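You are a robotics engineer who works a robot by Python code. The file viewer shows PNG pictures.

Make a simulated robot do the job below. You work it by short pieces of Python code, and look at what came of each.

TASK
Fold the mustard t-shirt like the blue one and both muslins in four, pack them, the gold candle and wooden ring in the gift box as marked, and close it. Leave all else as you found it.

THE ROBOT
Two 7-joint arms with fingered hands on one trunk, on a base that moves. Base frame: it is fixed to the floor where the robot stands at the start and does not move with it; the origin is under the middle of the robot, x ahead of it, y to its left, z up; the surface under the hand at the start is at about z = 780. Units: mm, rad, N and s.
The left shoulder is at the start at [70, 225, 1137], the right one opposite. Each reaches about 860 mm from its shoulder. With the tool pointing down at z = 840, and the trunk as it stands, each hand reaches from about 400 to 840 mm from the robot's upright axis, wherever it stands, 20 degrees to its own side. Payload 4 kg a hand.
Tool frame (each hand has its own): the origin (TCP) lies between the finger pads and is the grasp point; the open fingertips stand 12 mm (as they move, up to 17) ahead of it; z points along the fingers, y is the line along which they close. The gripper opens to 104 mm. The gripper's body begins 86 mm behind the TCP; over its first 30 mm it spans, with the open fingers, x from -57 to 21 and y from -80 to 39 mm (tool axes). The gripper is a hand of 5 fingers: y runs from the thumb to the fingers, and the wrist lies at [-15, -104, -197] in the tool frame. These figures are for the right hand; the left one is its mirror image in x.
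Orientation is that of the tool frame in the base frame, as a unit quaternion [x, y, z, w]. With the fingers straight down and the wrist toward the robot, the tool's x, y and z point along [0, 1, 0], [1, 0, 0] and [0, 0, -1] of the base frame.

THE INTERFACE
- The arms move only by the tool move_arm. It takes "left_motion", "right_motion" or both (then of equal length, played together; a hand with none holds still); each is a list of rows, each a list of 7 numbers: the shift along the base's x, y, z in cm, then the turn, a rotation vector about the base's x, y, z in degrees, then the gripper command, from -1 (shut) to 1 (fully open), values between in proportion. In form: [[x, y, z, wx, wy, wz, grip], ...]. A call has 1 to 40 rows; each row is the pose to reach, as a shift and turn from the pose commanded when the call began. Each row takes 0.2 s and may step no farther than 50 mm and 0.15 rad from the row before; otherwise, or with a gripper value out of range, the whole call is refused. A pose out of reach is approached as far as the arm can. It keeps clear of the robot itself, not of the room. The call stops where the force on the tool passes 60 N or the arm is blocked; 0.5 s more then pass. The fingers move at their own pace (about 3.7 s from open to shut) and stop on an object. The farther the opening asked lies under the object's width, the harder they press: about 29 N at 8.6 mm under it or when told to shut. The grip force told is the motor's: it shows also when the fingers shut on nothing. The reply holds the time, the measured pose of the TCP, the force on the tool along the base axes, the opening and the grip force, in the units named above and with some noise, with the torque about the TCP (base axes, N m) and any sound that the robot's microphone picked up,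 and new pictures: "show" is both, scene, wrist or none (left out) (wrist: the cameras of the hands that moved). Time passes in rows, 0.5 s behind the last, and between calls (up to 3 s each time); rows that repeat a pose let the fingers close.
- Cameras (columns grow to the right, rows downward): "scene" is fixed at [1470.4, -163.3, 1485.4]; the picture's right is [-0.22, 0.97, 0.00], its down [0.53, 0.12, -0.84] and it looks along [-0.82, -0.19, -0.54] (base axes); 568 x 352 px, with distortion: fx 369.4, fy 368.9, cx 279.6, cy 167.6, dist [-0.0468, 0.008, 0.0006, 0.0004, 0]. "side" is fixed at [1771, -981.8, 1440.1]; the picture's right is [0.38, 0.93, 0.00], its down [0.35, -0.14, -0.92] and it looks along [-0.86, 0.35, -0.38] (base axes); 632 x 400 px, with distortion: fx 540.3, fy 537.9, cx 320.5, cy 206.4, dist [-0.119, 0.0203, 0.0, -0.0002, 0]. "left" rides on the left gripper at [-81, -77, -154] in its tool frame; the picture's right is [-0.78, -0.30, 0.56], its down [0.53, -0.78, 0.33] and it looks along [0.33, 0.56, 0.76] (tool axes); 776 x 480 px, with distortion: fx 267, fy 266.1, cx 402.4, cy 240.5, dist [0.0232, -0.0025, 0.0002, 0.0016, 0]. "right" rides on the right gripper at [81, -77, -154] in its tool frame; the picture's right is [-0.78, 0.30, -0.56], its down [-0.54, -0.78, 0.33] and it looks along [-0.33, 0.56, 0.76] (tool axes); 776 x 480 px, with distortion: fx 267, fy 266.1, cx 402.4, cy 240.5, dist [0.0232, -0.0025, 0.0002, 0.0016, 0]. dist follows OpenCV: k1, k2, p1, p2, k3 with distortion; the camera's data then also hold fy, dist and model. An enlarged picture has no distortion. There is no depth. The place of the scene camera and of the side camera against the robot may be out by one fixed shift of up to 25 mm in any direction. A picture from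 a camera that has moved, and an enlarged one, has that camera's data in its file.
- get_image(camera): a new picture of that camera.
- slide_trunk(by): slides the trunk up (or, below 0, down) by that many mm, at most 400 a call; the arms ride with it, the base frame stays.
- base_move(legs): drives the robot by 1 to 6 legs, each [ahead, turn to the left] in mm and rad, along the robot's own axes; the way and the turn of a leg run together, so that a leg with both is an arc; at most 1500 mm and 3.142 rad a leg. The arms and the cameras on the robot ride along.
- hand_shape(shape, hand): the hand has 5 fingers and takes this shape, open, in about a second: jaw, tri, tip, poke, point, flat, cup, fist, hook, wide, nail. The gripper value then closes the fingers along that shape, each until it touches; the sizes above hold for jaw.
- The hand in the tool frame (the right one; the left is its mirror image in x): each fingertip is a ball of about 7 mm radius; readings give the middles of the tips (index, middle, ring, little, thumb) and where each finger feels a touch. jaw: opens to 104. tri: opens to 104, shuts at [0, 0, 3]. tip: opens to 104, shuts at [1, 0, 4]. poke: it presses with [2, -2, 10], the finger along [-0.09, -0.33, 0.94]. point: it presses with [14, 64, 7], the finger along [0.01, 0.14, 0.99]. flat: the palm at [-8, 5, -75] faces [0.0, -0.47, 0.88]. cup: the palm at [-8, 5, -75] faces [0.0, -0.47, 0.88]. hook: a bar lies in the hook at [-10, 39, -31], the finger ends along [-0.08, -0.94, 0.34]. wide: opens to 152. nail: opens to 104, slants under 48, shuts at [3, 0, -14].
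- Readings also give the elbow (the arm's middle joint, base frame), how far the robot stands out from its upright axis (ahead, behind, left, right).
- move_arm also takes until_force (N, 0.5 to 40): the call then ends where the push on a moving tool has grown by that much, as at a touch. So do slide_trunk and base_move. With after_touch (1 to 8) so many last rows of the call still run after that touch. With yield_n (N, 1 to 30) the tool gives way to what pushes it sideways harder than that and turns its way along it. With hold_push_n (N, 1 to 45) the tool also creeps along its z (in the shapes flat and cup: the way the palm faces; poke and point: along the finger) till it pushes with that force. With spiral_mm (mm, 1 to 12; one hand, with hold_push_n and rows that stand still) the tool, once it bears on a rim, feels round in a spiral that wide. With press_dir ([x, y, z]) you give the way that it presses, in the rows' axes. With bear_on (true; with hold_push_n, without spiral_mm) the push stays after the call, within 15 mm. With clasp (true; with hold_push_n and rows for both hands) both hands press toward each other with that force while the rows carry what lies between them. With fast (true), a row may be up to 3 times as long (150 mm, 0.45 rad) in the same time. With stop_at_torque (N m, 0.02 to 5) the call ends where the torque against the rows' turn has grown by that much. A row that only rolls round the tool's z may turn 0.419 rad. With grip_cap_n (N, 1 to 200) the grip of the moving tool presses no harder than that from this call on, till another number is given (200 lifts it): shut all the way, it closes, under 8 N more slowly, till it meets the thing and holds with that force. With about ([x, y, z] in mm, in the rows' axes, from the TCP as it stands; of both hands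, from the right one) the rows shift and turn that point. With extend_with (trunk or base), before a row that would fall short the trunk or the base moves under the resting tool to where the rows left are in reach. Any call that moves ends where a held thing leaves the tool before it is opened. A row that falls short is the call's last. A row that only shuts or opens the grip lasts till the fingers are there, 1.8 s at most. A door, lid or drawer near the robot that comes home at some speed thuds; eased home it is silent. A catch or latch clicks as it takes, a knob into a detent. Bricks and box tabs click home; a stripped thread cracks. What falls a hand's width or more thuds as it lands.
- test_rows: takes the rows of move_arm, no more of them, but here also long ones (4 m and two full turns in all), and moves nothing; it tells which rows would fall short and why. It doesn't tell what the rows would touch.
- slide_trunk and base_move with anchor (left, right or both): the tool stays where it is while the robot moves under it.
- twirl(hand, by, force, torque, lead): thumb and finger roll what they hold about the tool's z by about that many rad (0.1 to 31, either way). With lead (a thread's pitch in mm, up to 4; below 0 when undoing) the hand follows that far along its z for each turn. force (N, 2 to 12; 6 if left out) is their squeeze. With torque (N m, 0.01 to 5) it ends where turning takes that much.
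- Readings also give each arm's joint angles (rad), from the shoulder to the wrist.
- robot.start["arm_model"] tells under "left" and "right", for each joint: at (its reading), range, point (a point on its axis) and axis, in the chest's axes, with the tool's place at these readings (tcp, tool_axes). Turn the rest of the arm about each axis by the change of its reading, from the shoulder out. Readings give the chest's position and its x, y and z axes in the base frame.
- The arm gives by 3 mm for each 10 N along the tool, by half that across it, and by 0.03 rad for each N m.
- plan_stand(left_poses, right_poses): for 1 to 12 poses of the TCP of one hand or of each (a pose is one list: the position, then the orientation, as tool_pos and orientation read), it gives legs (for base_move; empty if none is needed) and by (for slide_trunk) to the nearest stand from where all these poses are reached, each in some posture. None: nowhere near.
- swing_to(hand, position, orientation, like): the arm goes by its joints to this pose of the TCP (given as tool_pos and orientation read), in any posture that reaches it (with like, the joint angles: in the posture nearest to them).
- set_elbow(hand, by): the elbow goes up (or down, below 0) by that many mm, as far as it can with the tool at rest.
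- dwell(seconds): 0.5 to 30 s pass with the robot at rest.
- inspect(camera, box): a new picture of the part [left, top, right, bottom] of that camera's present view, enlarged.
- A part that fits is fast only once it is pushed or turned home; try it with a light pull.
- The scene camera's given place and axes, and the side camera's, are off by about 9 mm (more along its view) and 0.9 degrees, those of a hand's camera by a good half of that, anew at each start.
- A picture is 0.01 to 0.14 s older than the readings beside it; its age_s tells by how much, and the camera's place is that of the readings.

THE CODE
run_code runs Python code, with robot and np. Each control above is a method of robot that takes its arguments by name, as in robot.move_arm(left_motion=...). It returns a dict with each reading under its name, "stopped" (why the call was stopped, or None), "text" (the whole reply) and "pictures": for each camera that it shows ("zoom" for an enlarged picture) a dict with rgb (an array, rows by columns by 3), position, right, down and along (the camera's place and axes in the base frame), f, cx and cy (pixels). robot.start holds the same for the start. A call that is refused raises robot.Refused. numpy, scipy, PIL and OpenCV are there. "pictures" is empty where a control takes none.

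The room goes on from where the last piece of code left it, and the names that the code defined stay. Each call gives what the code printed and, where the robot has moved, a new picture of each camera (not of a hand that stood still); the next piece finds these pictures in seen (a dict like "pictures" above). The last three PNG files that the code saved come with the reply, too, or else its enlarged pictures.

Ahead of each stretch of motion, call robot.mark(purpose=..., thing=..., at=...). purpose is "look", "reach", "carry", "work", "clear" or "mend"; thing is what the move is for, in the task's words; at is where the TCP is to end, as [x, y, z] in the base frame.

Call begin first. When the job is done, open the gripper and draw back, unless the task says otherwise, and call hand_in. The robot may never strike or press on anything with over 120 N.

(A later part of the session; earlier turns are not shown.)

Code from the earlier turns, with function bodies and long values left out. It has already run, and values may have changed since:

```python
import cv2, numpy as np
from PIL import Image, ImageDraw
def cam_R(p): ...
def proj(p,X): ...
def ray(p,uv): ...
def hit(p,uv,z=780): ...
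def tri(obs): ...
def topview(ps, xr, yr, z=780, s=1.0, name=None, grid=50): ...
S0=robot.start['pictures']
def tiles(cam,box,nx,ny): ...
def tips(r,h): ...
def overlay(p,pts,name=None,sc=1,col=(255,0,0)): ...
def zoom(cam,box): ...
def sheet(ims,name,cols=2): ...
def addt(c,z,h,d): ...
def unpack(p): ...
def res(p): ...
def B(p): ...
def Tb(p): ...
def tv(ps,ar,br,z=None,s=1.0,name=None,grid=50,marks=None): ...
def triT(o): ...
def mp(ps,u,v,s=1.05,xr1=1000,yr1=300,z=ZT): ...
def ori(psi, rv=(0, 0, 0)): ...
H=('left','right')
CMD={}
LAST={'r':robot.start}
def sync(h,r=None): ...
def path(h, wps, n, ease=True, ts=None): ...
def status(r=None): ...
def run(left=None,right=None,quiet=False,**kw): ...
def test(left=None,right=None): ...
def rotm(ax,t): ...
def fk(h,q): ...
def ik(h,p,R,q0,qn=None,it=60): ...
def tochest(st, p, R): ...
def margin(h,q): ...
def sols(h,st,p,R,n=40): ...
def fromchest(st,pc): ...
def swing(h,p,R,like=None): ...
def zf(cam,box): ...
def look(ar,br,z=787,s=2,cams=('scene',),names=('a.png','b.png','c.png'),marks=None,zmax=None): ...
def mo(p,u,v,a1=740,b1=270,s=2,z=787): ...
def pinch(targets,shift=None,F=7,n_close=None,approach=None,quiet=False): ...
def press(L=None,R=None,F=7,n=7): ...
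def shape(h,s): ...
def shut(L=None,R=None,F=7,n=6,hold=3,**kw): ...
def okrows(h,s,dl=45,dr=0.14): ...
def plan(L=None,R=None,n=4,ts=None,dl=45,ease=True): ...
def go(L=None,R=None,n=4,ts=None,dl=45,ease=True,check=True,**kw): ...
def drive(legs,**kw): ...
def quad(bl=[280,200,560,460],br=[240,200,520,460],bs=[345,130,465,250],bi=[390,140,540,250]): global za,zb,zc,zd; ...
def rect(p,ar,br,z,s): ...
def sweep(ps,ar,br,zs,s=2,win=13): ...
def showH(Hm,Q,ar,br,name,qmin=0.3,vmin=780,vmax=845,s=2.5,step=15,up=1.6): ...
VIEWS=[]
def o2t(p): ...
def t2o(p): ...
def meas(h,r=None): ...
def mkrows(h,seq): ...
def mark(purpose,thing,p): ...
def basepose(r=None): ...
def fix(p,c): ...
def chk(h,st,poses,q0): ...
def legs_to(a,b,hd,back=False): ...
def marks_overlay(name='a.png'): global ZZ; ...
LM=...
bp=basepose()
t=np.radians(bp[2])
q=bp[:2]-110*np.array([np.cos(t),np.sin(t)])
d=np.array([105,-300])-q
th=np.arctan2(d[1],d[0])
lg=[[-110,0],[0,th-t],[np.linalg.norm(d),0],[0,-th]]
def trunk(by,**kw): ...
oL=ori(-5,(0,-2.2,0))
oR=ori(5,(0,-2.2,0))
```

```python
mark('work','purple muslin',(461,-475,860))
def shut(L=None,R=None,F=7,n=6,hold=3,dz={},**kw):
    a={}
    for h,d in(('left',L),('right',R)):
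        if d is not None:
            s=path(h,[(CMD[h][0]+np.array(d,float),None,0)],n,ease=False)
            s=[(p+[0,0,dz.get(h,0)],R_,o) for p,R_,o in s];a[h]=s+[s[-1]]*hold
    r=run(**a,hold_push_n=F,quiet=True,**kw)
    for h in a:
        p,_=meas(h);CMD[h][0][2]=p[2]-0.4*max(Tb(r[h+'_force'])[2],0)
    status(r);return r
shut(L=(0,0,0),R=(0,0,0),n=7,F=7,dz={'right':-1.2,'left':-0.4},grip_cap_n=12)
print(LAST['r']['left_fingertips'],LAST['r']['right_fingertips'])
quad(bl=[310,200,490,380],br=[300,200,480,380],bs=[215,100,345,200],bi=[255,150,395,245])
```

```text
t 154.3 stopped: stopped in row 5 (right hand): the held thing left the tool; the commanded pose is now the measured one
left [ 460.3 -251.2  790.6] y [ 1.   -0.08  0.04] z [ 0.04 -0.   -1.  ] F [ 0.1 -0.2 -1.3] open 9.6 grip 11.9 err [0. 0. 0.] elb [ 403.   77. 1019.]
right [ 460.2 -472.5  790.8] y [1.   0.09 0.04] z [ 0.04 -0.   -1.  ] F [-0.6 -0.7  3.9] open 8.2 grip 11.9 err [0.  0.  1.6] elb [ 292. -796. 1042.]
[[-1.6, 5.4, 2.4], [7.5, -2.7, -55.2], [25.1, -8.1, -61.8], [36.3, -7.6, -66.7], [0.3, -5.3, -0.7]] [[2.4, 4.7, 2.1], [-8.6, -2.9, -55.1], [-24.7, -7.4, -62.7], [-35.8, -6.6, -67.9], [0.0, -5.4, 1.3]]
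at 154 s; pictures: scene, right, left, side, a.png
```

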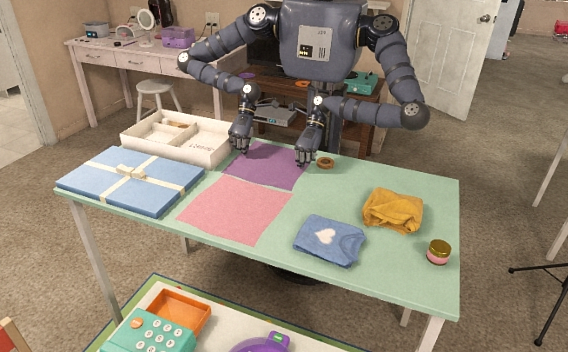

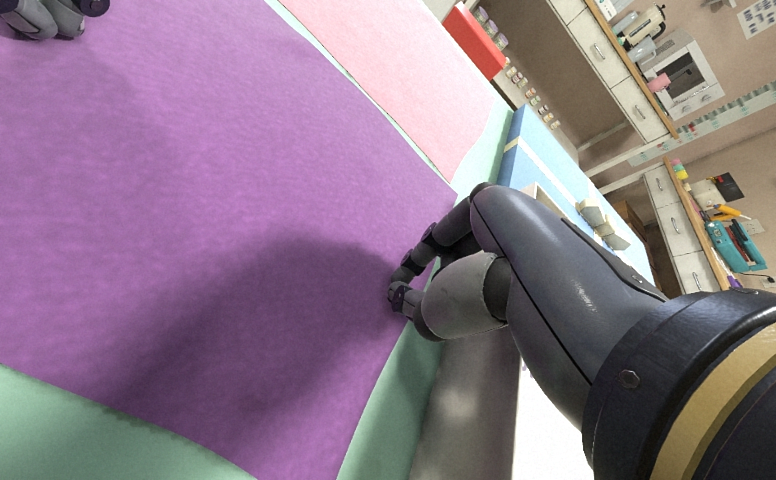

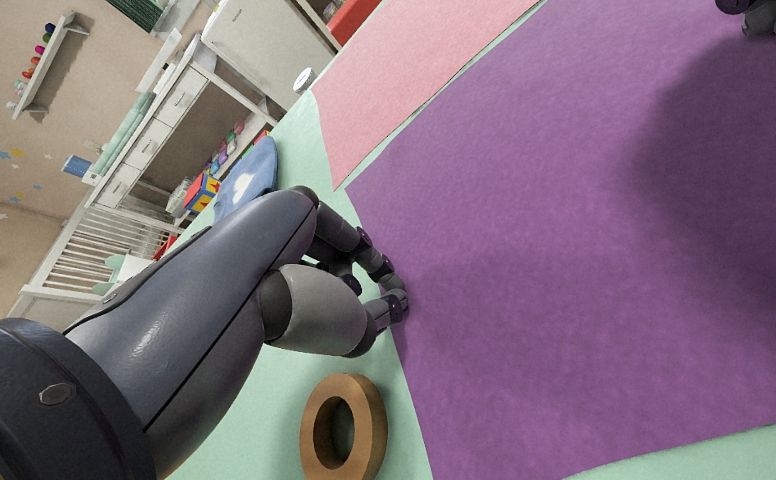

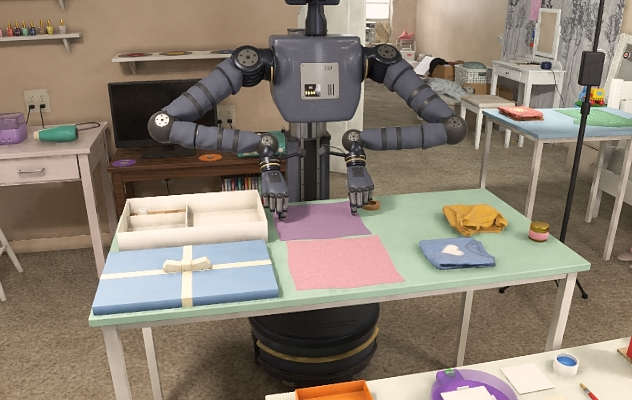

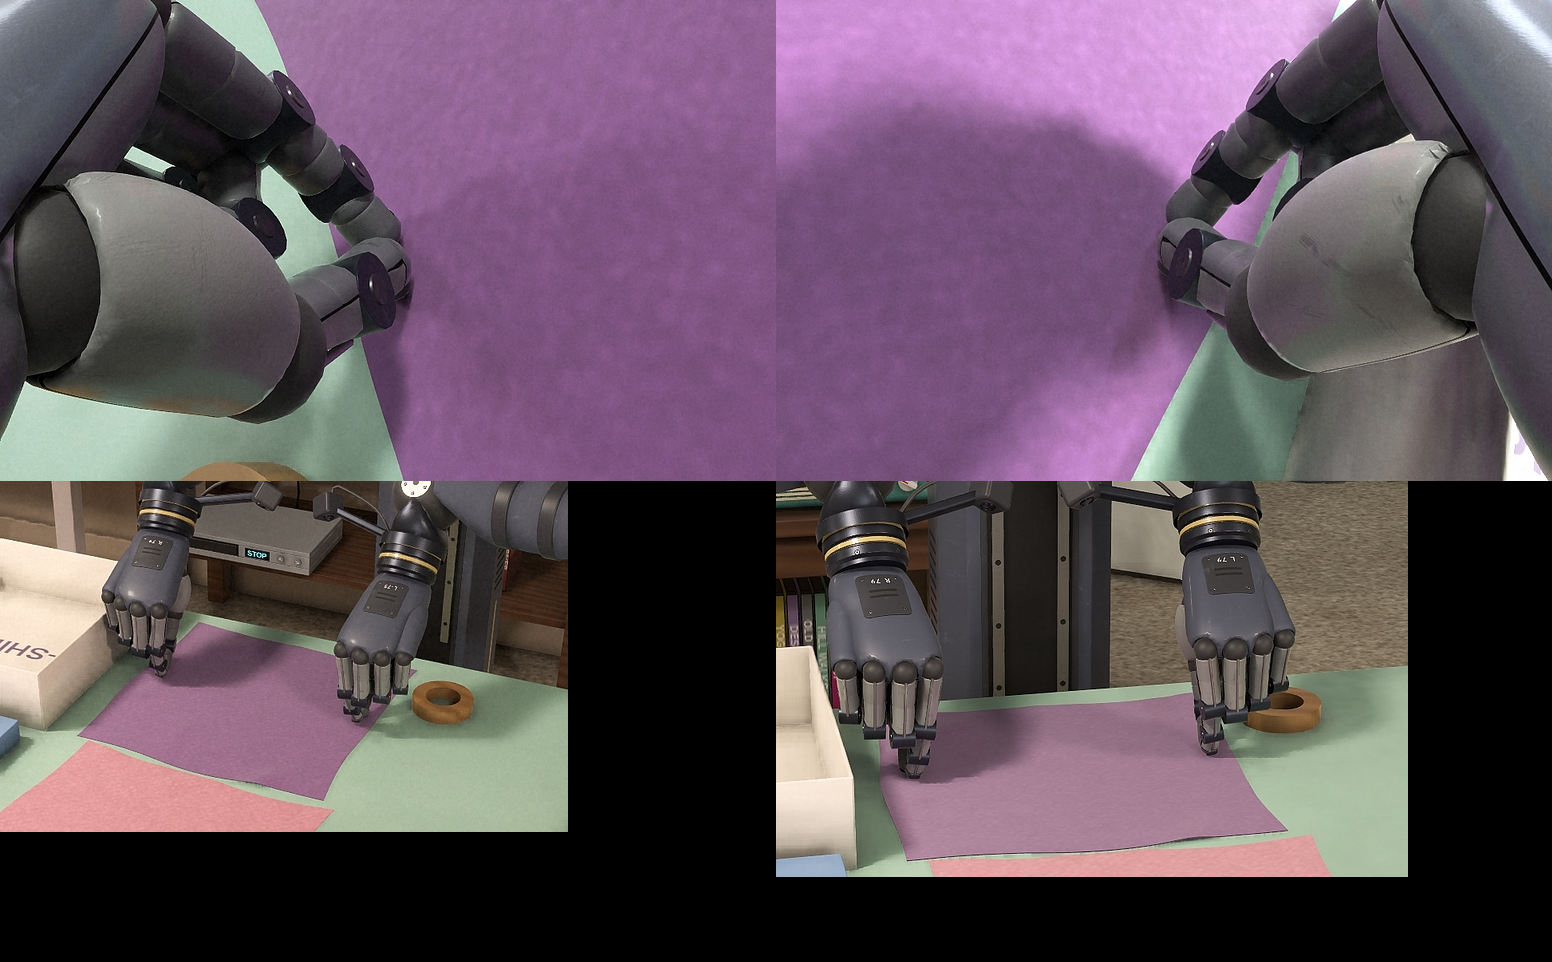

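```python
_=look((300,650),(-540,-190),z=783,s=2.4,cams=('scene','side'))
```

```text
at 154 s; pictures: a.png, b.png
```

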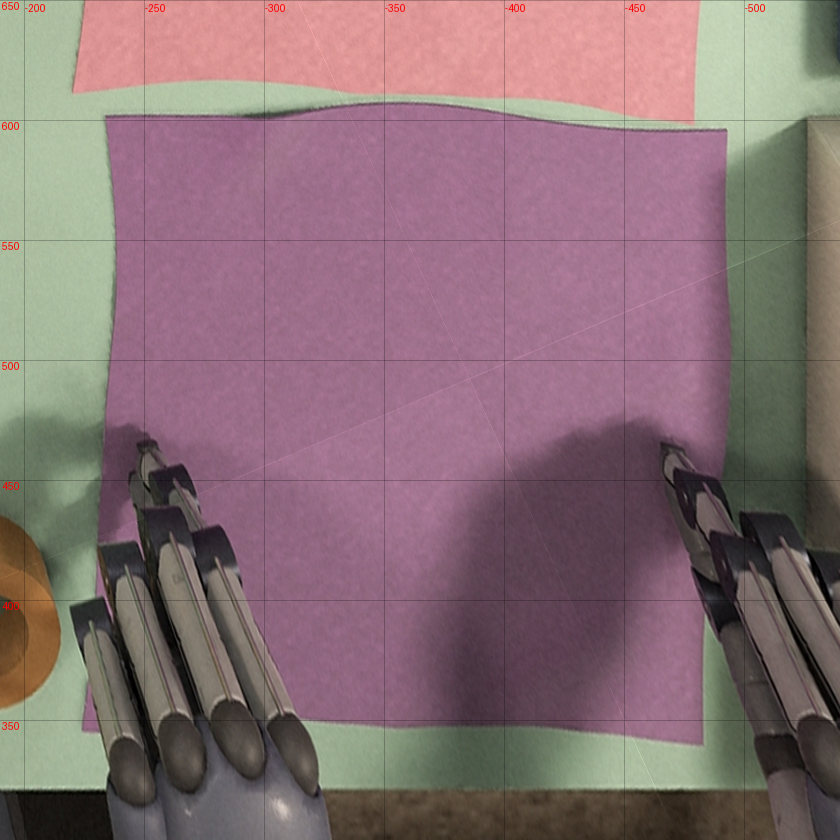

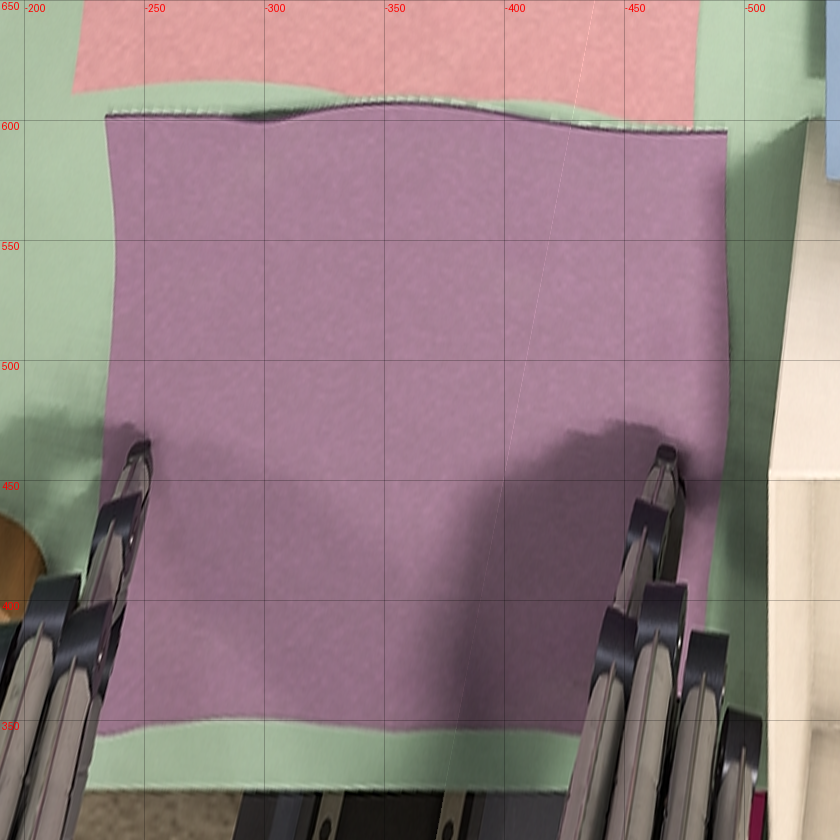

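```python
mark('mend','purple muslin',(468,-474,794))
oL=ori(-5);oR=ori(5)
go([((464,-251,800),None,4),((474,-250,800),oL,36)],[((463,-473,800),None,4),((468.5,-474,800),oR,36)],n=9,ts=[1,4],quiet=True,ease=False)
press(True,True,F=9,n=7);status()
r=LAST['r'];print(r['left_fingertips'],r['right_fingertips'],r['left_moment'],r['right_moment']);print([l for l in r['text'].split('\n') if 'touch' in l or 'mean' in l])
```

```text
t 158.4 stopped: None
left [ 474.  -251.6  791.2] y [ 1.   -0.09 -0.  ] z [-0. -0. -1.] F [-1.9 -0.2  7.1] open 28.0 grip 0.8 err [-0.  -1.6  0. ] elb [ 405.   81. 1026.]
right [ 469.2 -474.6  792.8] y [1.   0.09 0.  ] z [ 0.  0. -1.] F [ 0.4 -1.1  9.5] open 34.4 grip 0.1 err [ 0.7 -0.6  0. ] elb [ 297. -796. 1046.]
[[-0.6, 15.0, 2.4], [9.2, -3.0, -53.8], [25.7, -6.1, -61.4], [35.8, -7.2, -66.6], [-0.1, -18.5, 1.4]] [[0.5, 25.2, 3.4], [-8.4, -4.2, -48.2], [-24.5, -6.4, -56.2], [-36.2, -8.9, -61.6], [-1.1, -25.8, 3.0]] [-0.1, -0.04, 0.11] [-0.02, 0.1, 0.15]
['left_mean force: [-0.64, 0.29, 5.99]', 'left_touch: [-, -, -, -, [-3.2, -21.6, 11.3]]', 'right_mean force: [-0.07, -0.32, 6.38]']
at 158 s; pictures: scene, right, left, side
```

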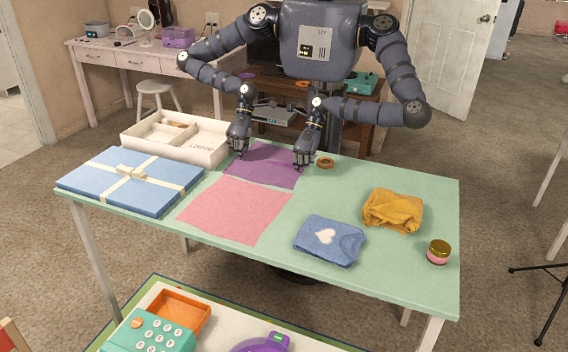

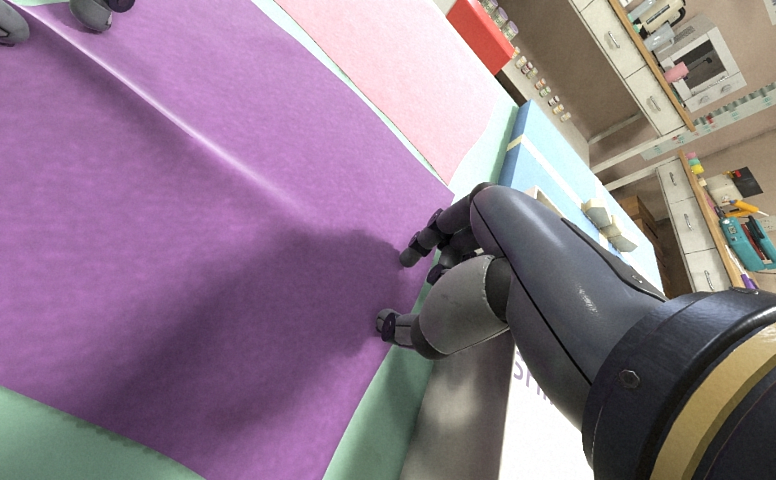

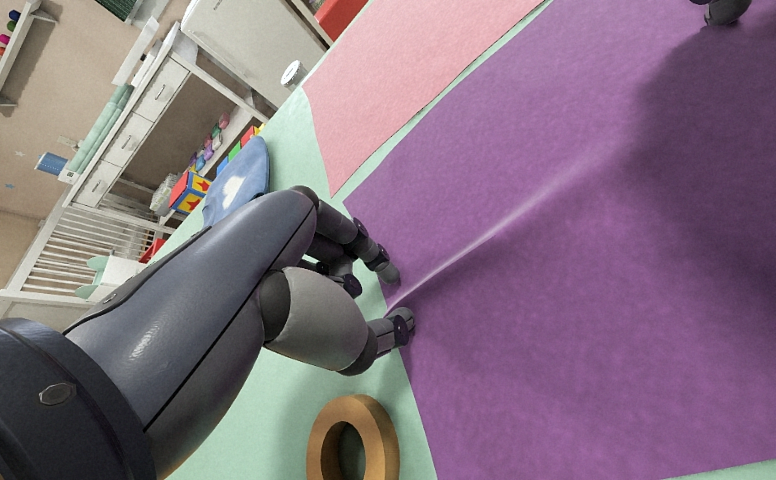

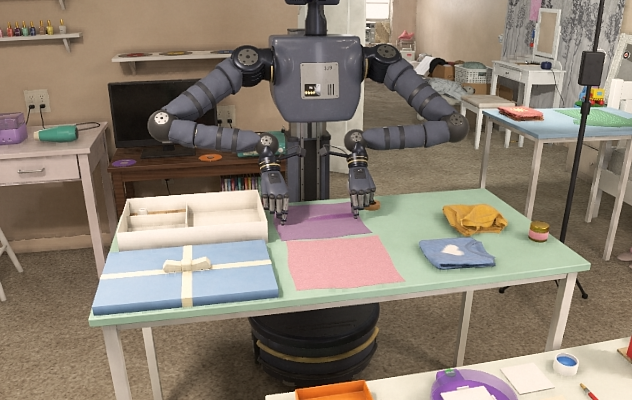

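```python
mark('work','purple muslin',(468,-474,793))
CMD['left'][2]=32
shut(L=(0,0,0),R=(0,0,0),n=9,F=8,grip_cap_n=14)
print(LAST['r']['left_fingertips'],LAST['r']['right_fingertips'])
quad(bl=[310,200,490,380],br=[300,200,480,380],bs=[215,100,345,200],bi=[255,150,395,245])
```

```text
t 163.4 stopped: None
left [ 474.6 -251.2  791.6] y [ 1.   -0.09  0.  ] z [ 0. -0. -1.] F [-1.9  1.1  8.8] open 7.7 grip 13.7 err [ 0.6 -1.2  3.5] elb [ 404.   81. 1025.]
right [ 468.5 -473.7  791.2] y [1.   0.09 0.  ] z [ 0.  0. -1.] F [2.  2.3 7.3] open 10.4 grip 14.3 err [-0.   0.3  2.9] elb [ 296. -796. 1045.]
[[-3.4, 6.9, 2.7], [8.5, -2.4, -58.1], [25.0, -4.6, -65.1], [36.5, -6.6, -70.3], [-1.3, -7.1, 2.0]] [[1.6, 7.6, 2.2], [-9.0, -1.6, -58.7], [-25.3, -4.0, -64.8], [-36.6, -6.0, -69.8], [-0.7, -6.7, 0.9]]
at 163 s; pictures: scene, right, left, side, a.png
```

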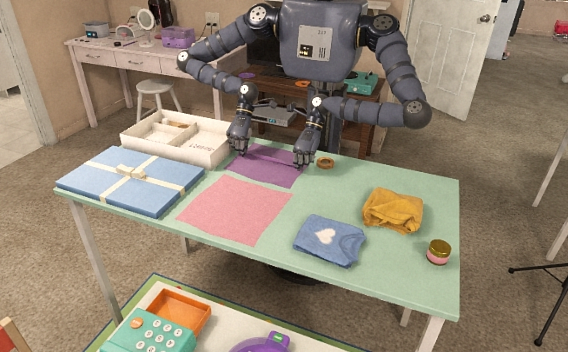

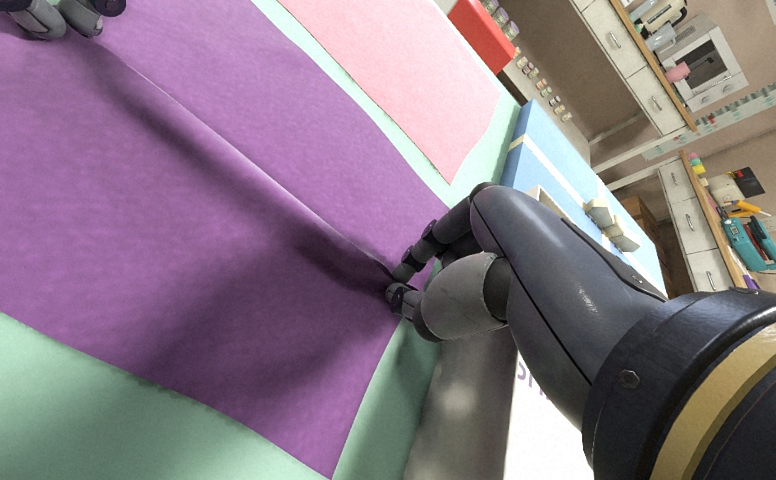

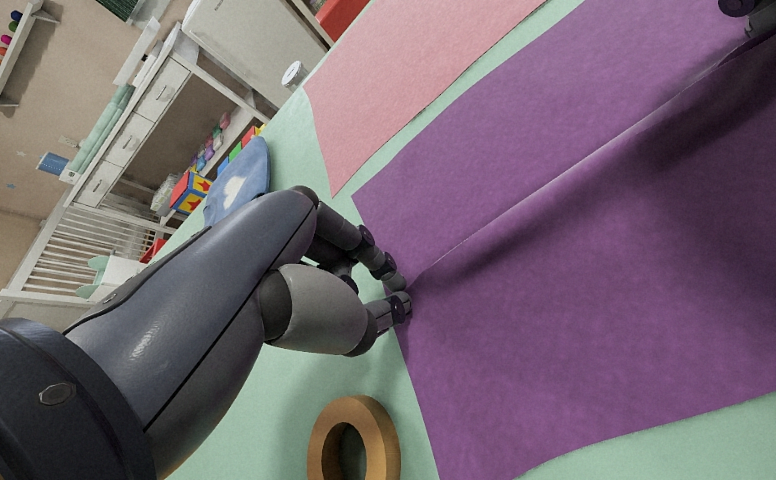

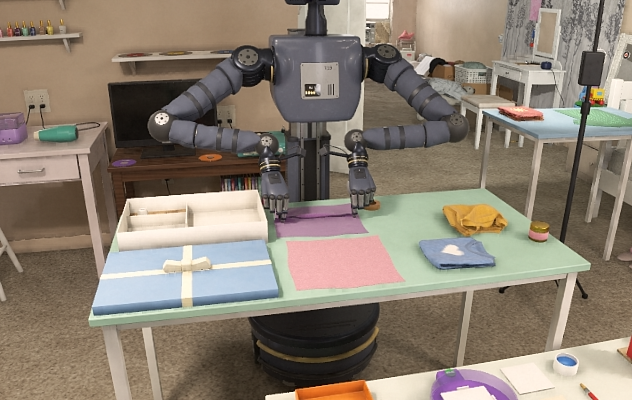

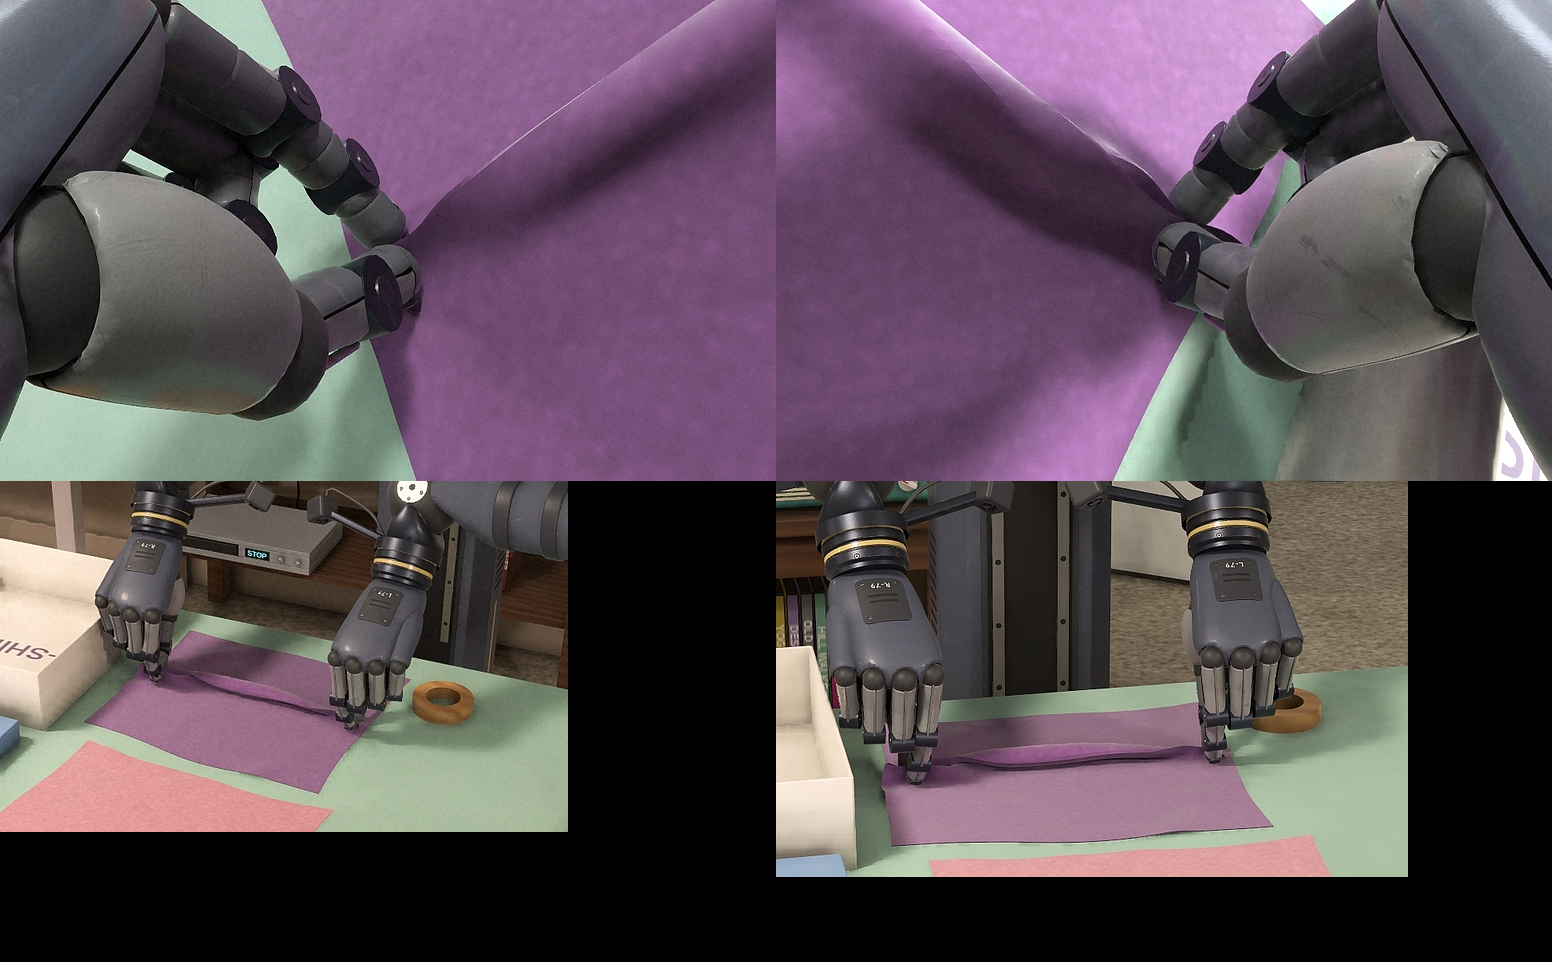

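```python
mark('work','purple muslin',(450,-476,930))
go([((472,-250,830),),((452,-249,932),ori(-5,(0,22,0)))],[((468,-474,830),),((450,-476,932),ori(5,(0,22,0)))],n=11)
quad(bl=[330,0,776,479],br=[0,0,450,479],bs=[215,100,345,200],bi=[255,140,395,245])
```

```text
t 166.1 stopped: None
left [ 452.2 -249.6  931.6] y [ 0.92 -0.09 -0.38] z [-0.38 -0.   -0.93] F [-1.1  0.1 -1.3] open 6.9 grip 13.8 err [ 0.2 -0.6 -0.4] elb [ 441.   79. 1088.]
right [ 450.  -476.9  932.3] y [ 0.92  0.09 -0.37] z [-0.38  0.   -0.93] F [0.4 1.8 0.4] open 10.1 grip 13.4 err [ 0.  -0.9  0.3] elb [ 345. -798. 1111.]
at 166 s; pictures: scene, right, left, side, a.png
```

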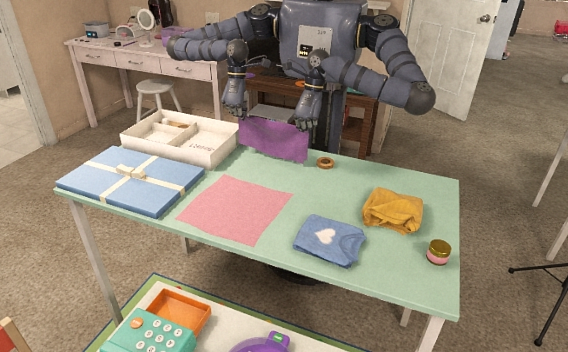

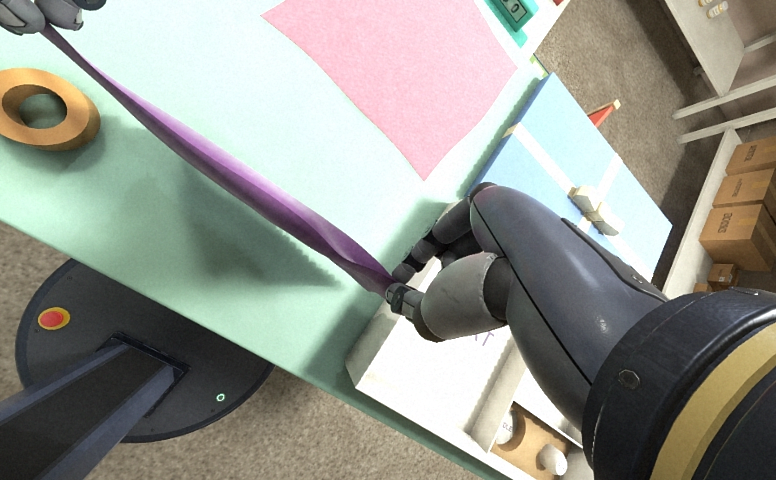

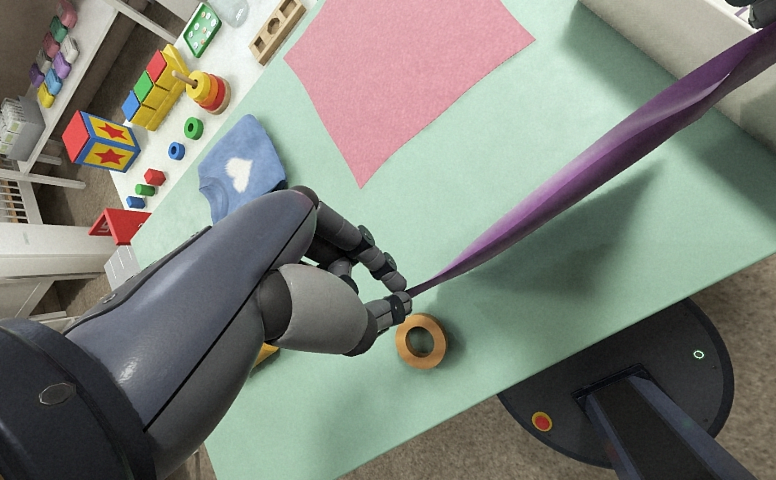

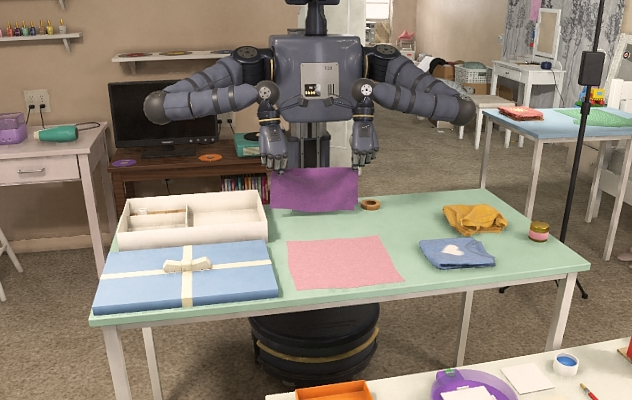

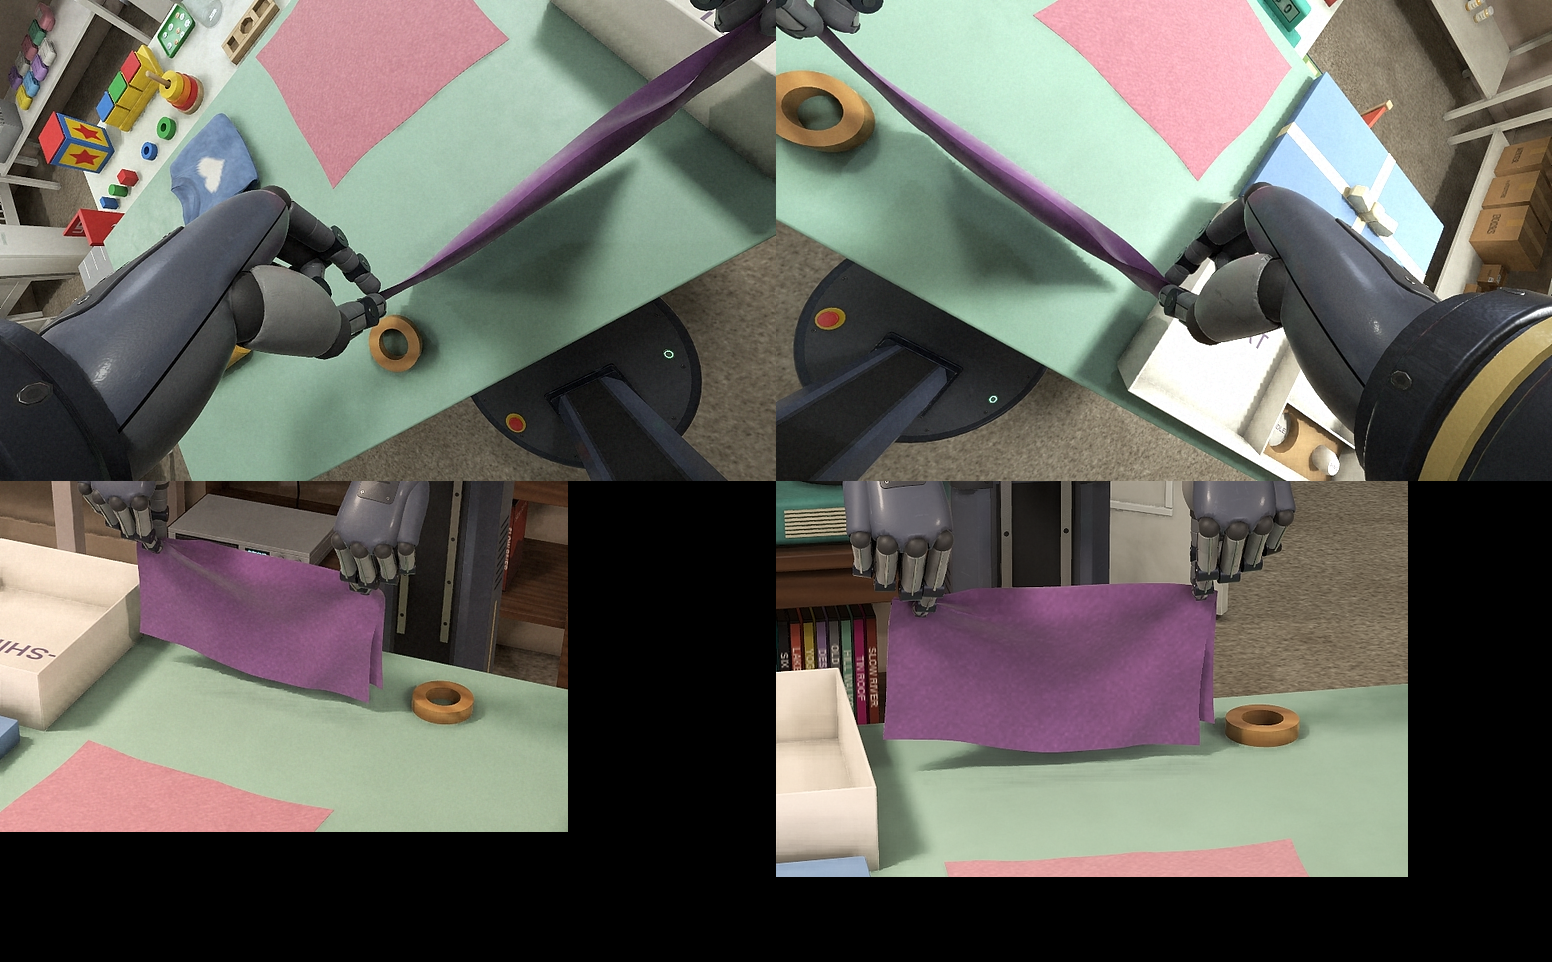

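```python
BOX1=zf('right',[430,370,610,479]);BOX1f=fix(seen['right'],'right')
mark('work','purple muslin',(570,-476,806))
ts=[1,2,3.4,5.4]
go([((432,-249,922),ori(-5,(0,25,0))),((455,-249,901),),((500,-249,863),ori(-5,(0,28,0))),((570,-249,806),ori(-5,(0,32,0)))],[((430,-476,922),ori(5,(0,25,0))),((453,-476,901),),((499,-476,863),ori(5,(0,28,0))),((570,-476,806),ori(5,(0,32,0)))],n=17,ts=ts)
quad(bl=[330,0,776,479],br=[0,0,450,479],bs=[205,110,345,210],bi=[255,150,395,255])
Image.fromarray(BOX1['rgb']).save('b.png')
```

```text
t 171.5 stopped: None
left [ 570.7 -249.6  805. ] y [ 0.85 -0.09 -0.53] z [-0.53 -0.01 -0.85] F [-0.8  0.3 -0.4] open 6.7 grip 13.9 err [ 0.7 -0.6 -1. ] elb [ 440.   48. 1050.]
right [ 570.9 -476.7  806.4] y [ 0.85  0.09 -0.53] z [-0.53  0.   -0.85] F [-0.1  0.4  3.2] open 10.1 grip 13.7 err [ 0.9 -0.7  0.4] elb [ 388. -738. 1062.]
at 172 s; pictures: scene, right, left, side, a.png, b.png
```

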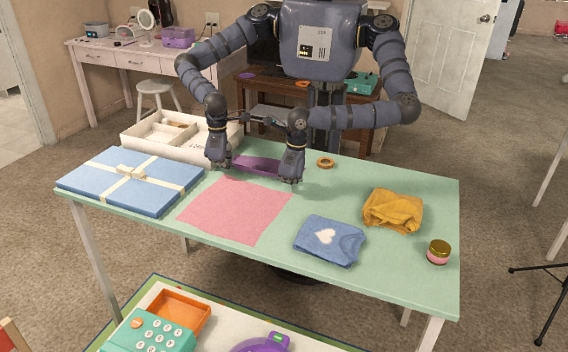

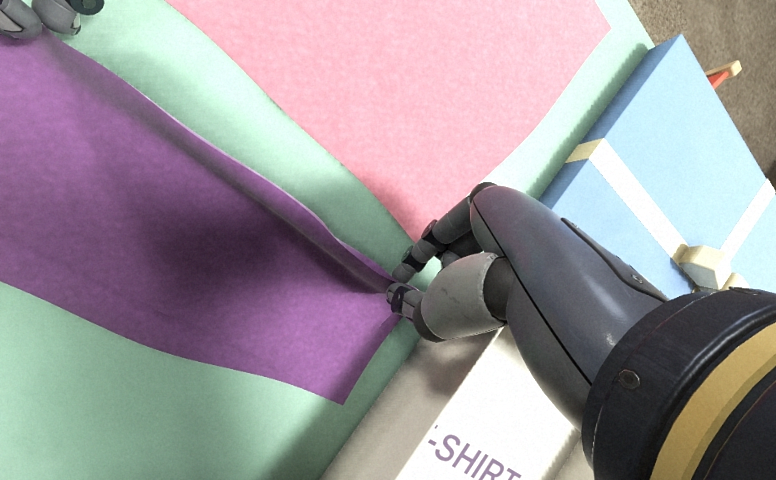

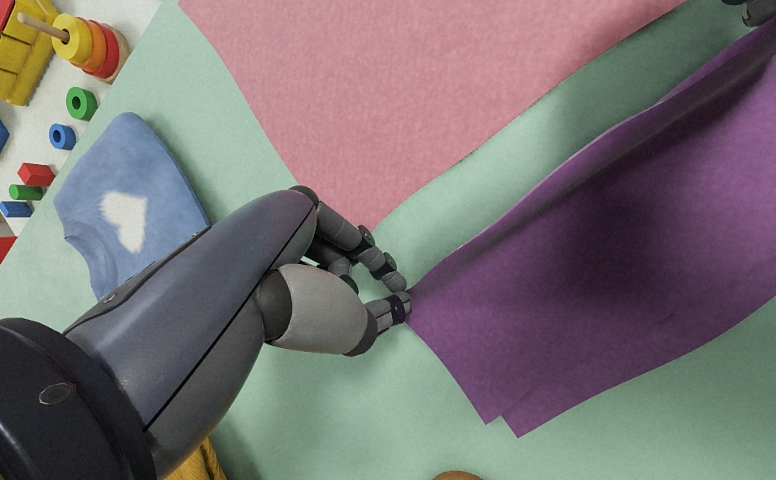

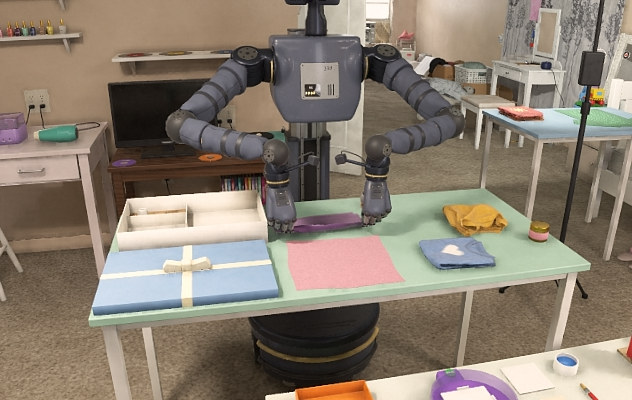

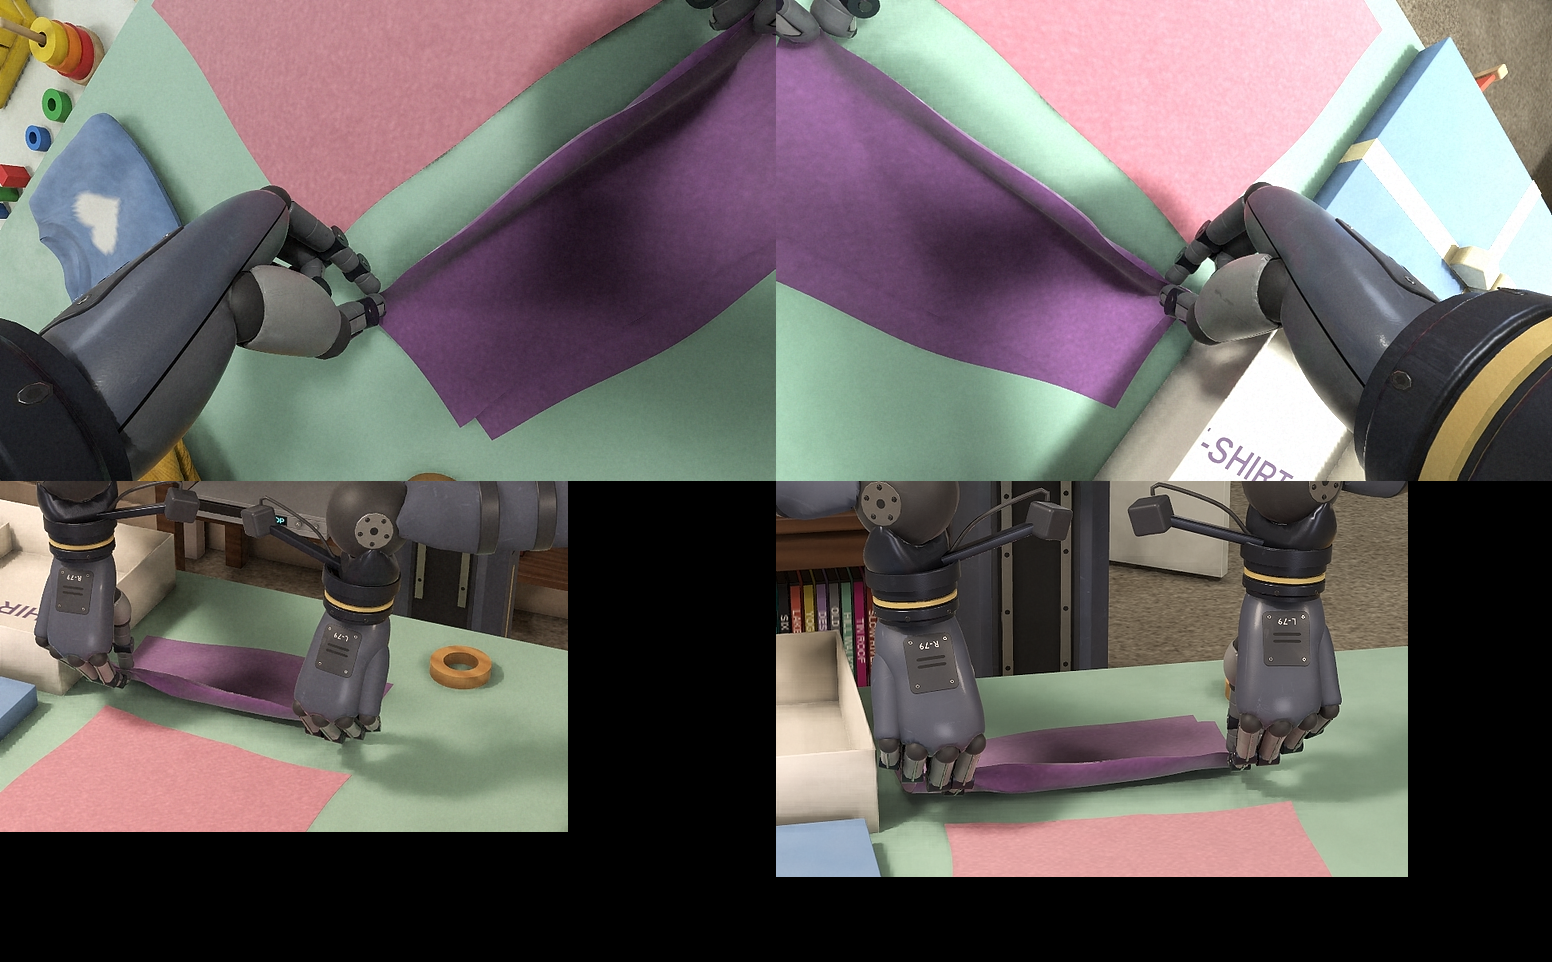

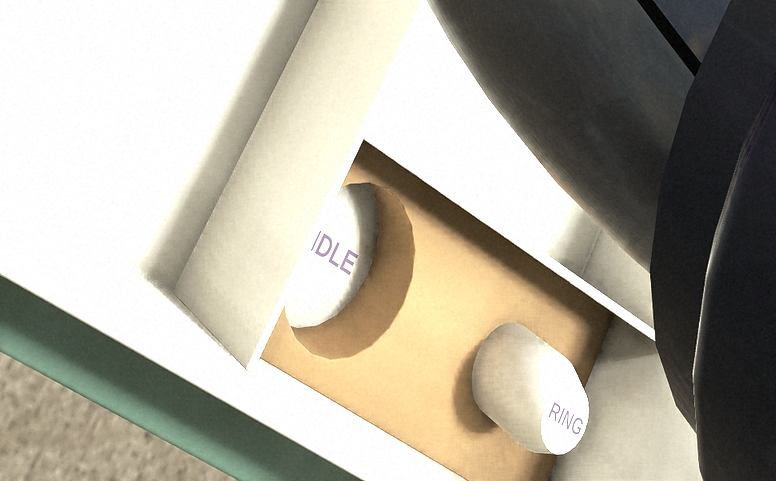

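```python
mark('reach','purple muslin',(560,-420,880))
a=plan([((573,-249,806),None,22)],[((573,-476,806),None,22)],n=4,ease=False)
run(a['left']+a['left'][-1:],a['right']+a['right'][-1:],quiet=True)
go([((585,-249,835),ori(-8,(0,25,0))),((540,-255,885),ori(-45,(0,8,0)),30),((475,-290,885),ori(-85),36)],[((585,-474,835),ori(8,(0,25,0))),((575,-455,890),ori(45,(0,8,0)),30),((560,-425,885),ori(85),36)],n=14,ts=[1,3,5])
_=look((400,640),(-520,-200),z=784,s=2.6,cams=('scene','left','right'))
```

```text
t 177.8 stopped: None
left [ 475.7 -290.8  884.5] y [ 0.08 -1.    0.  ] z [ 0. -0. -1.] F [ 0.6 -0.3 -1.4] open 33.3 grip 0.1 err [ 0.7 -0.8 -0.5] elb [ 412.  117. 1085.]
right [ 560.7 -425.3  884.6] y [0.09 1.   0.  ] z [-0.  0. -1.] F [1.4 2.4 1.4] open 33.1 grip 0.0 err [ 0.7 -0.3 -0.4] elb [ 367. -769. 1083.]
at 178 s; pictures: scene, right, left, side, a.png, b.png, c.png
```

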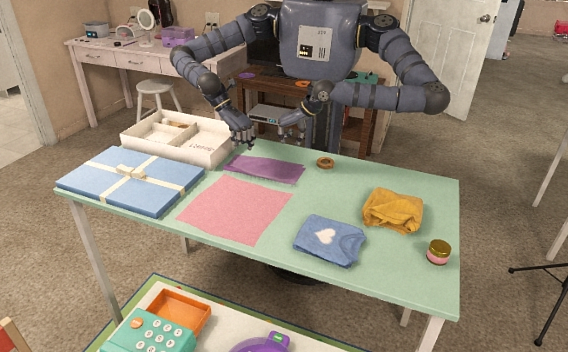

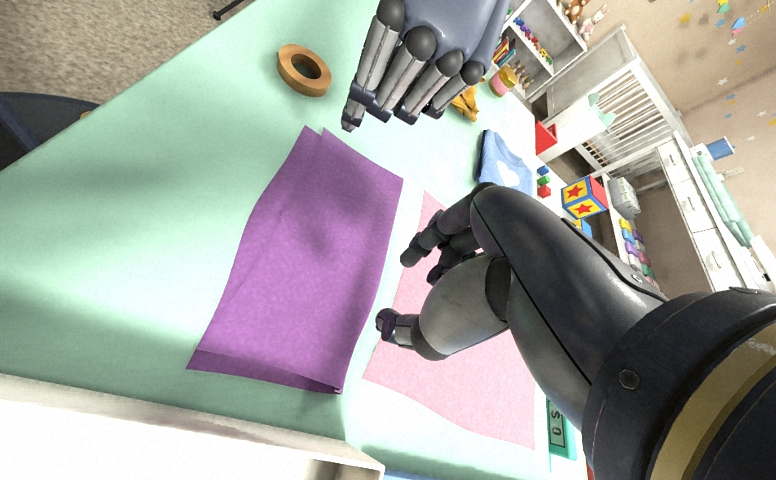

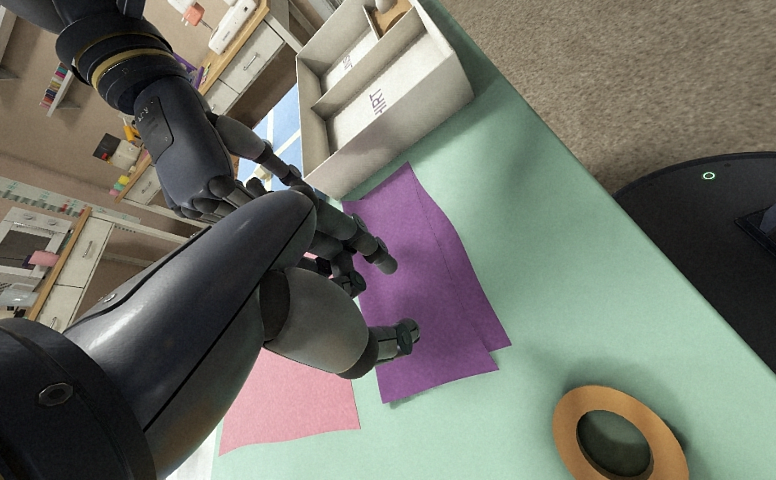

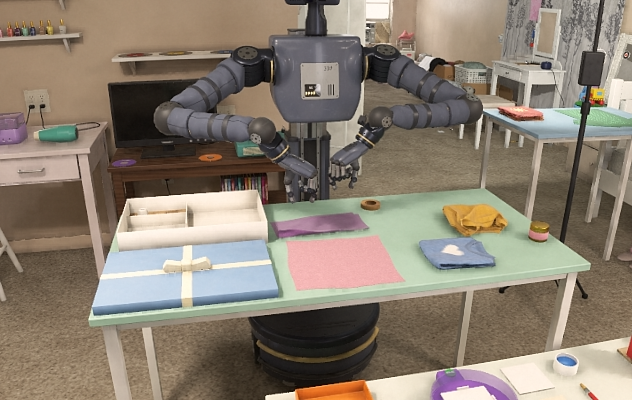

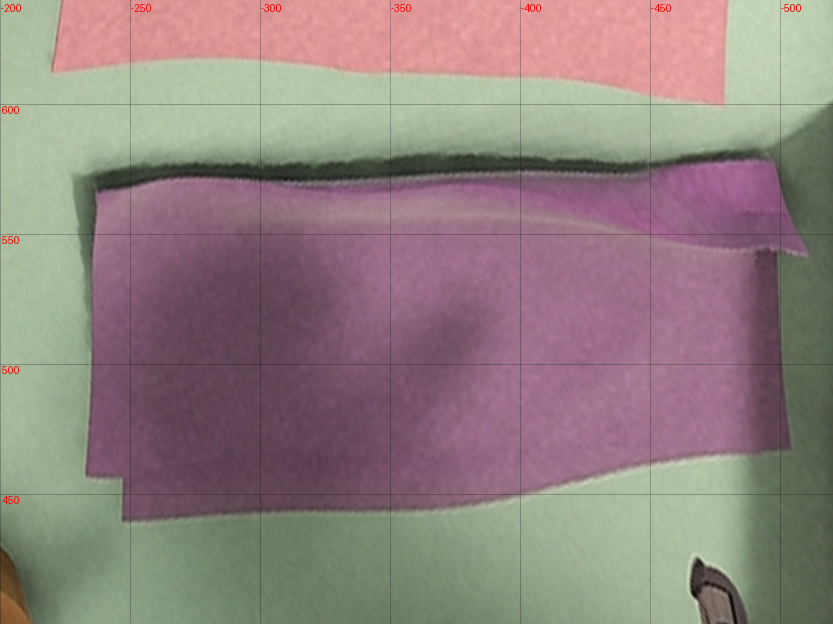

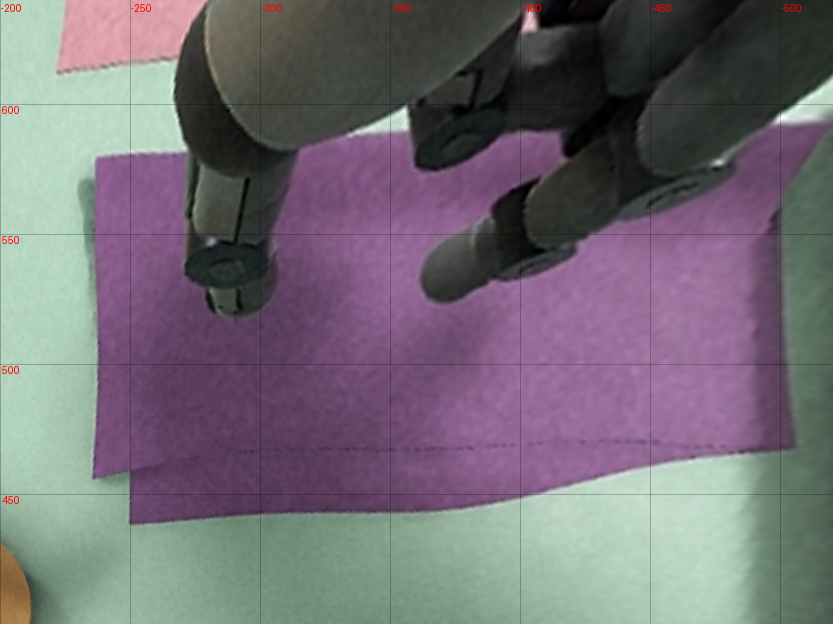

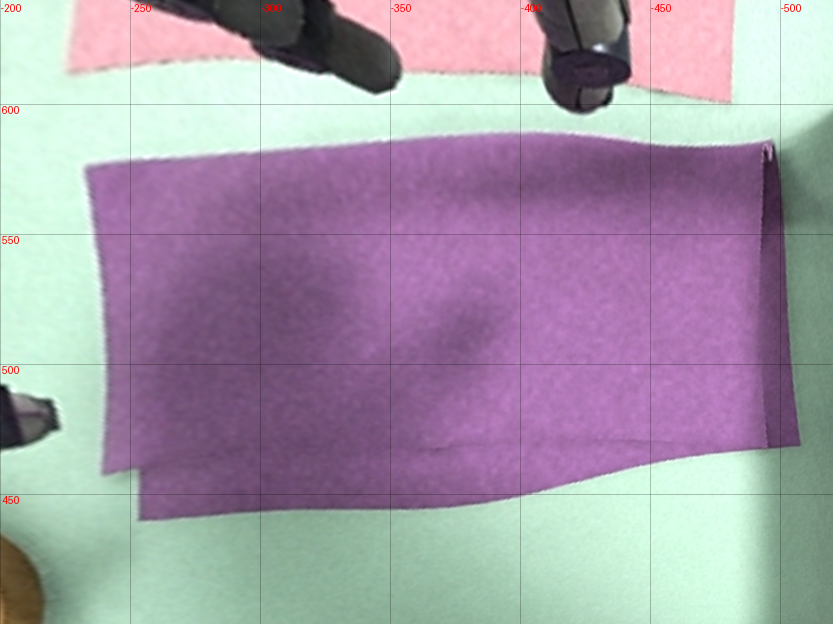

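```python
quad(bl=[330,150,530,420],br=[270,310,400,420],bs=[215,148,310,195],bi=[265,205,375,245])
```

```text
at 178 s; pictures: a.png
```

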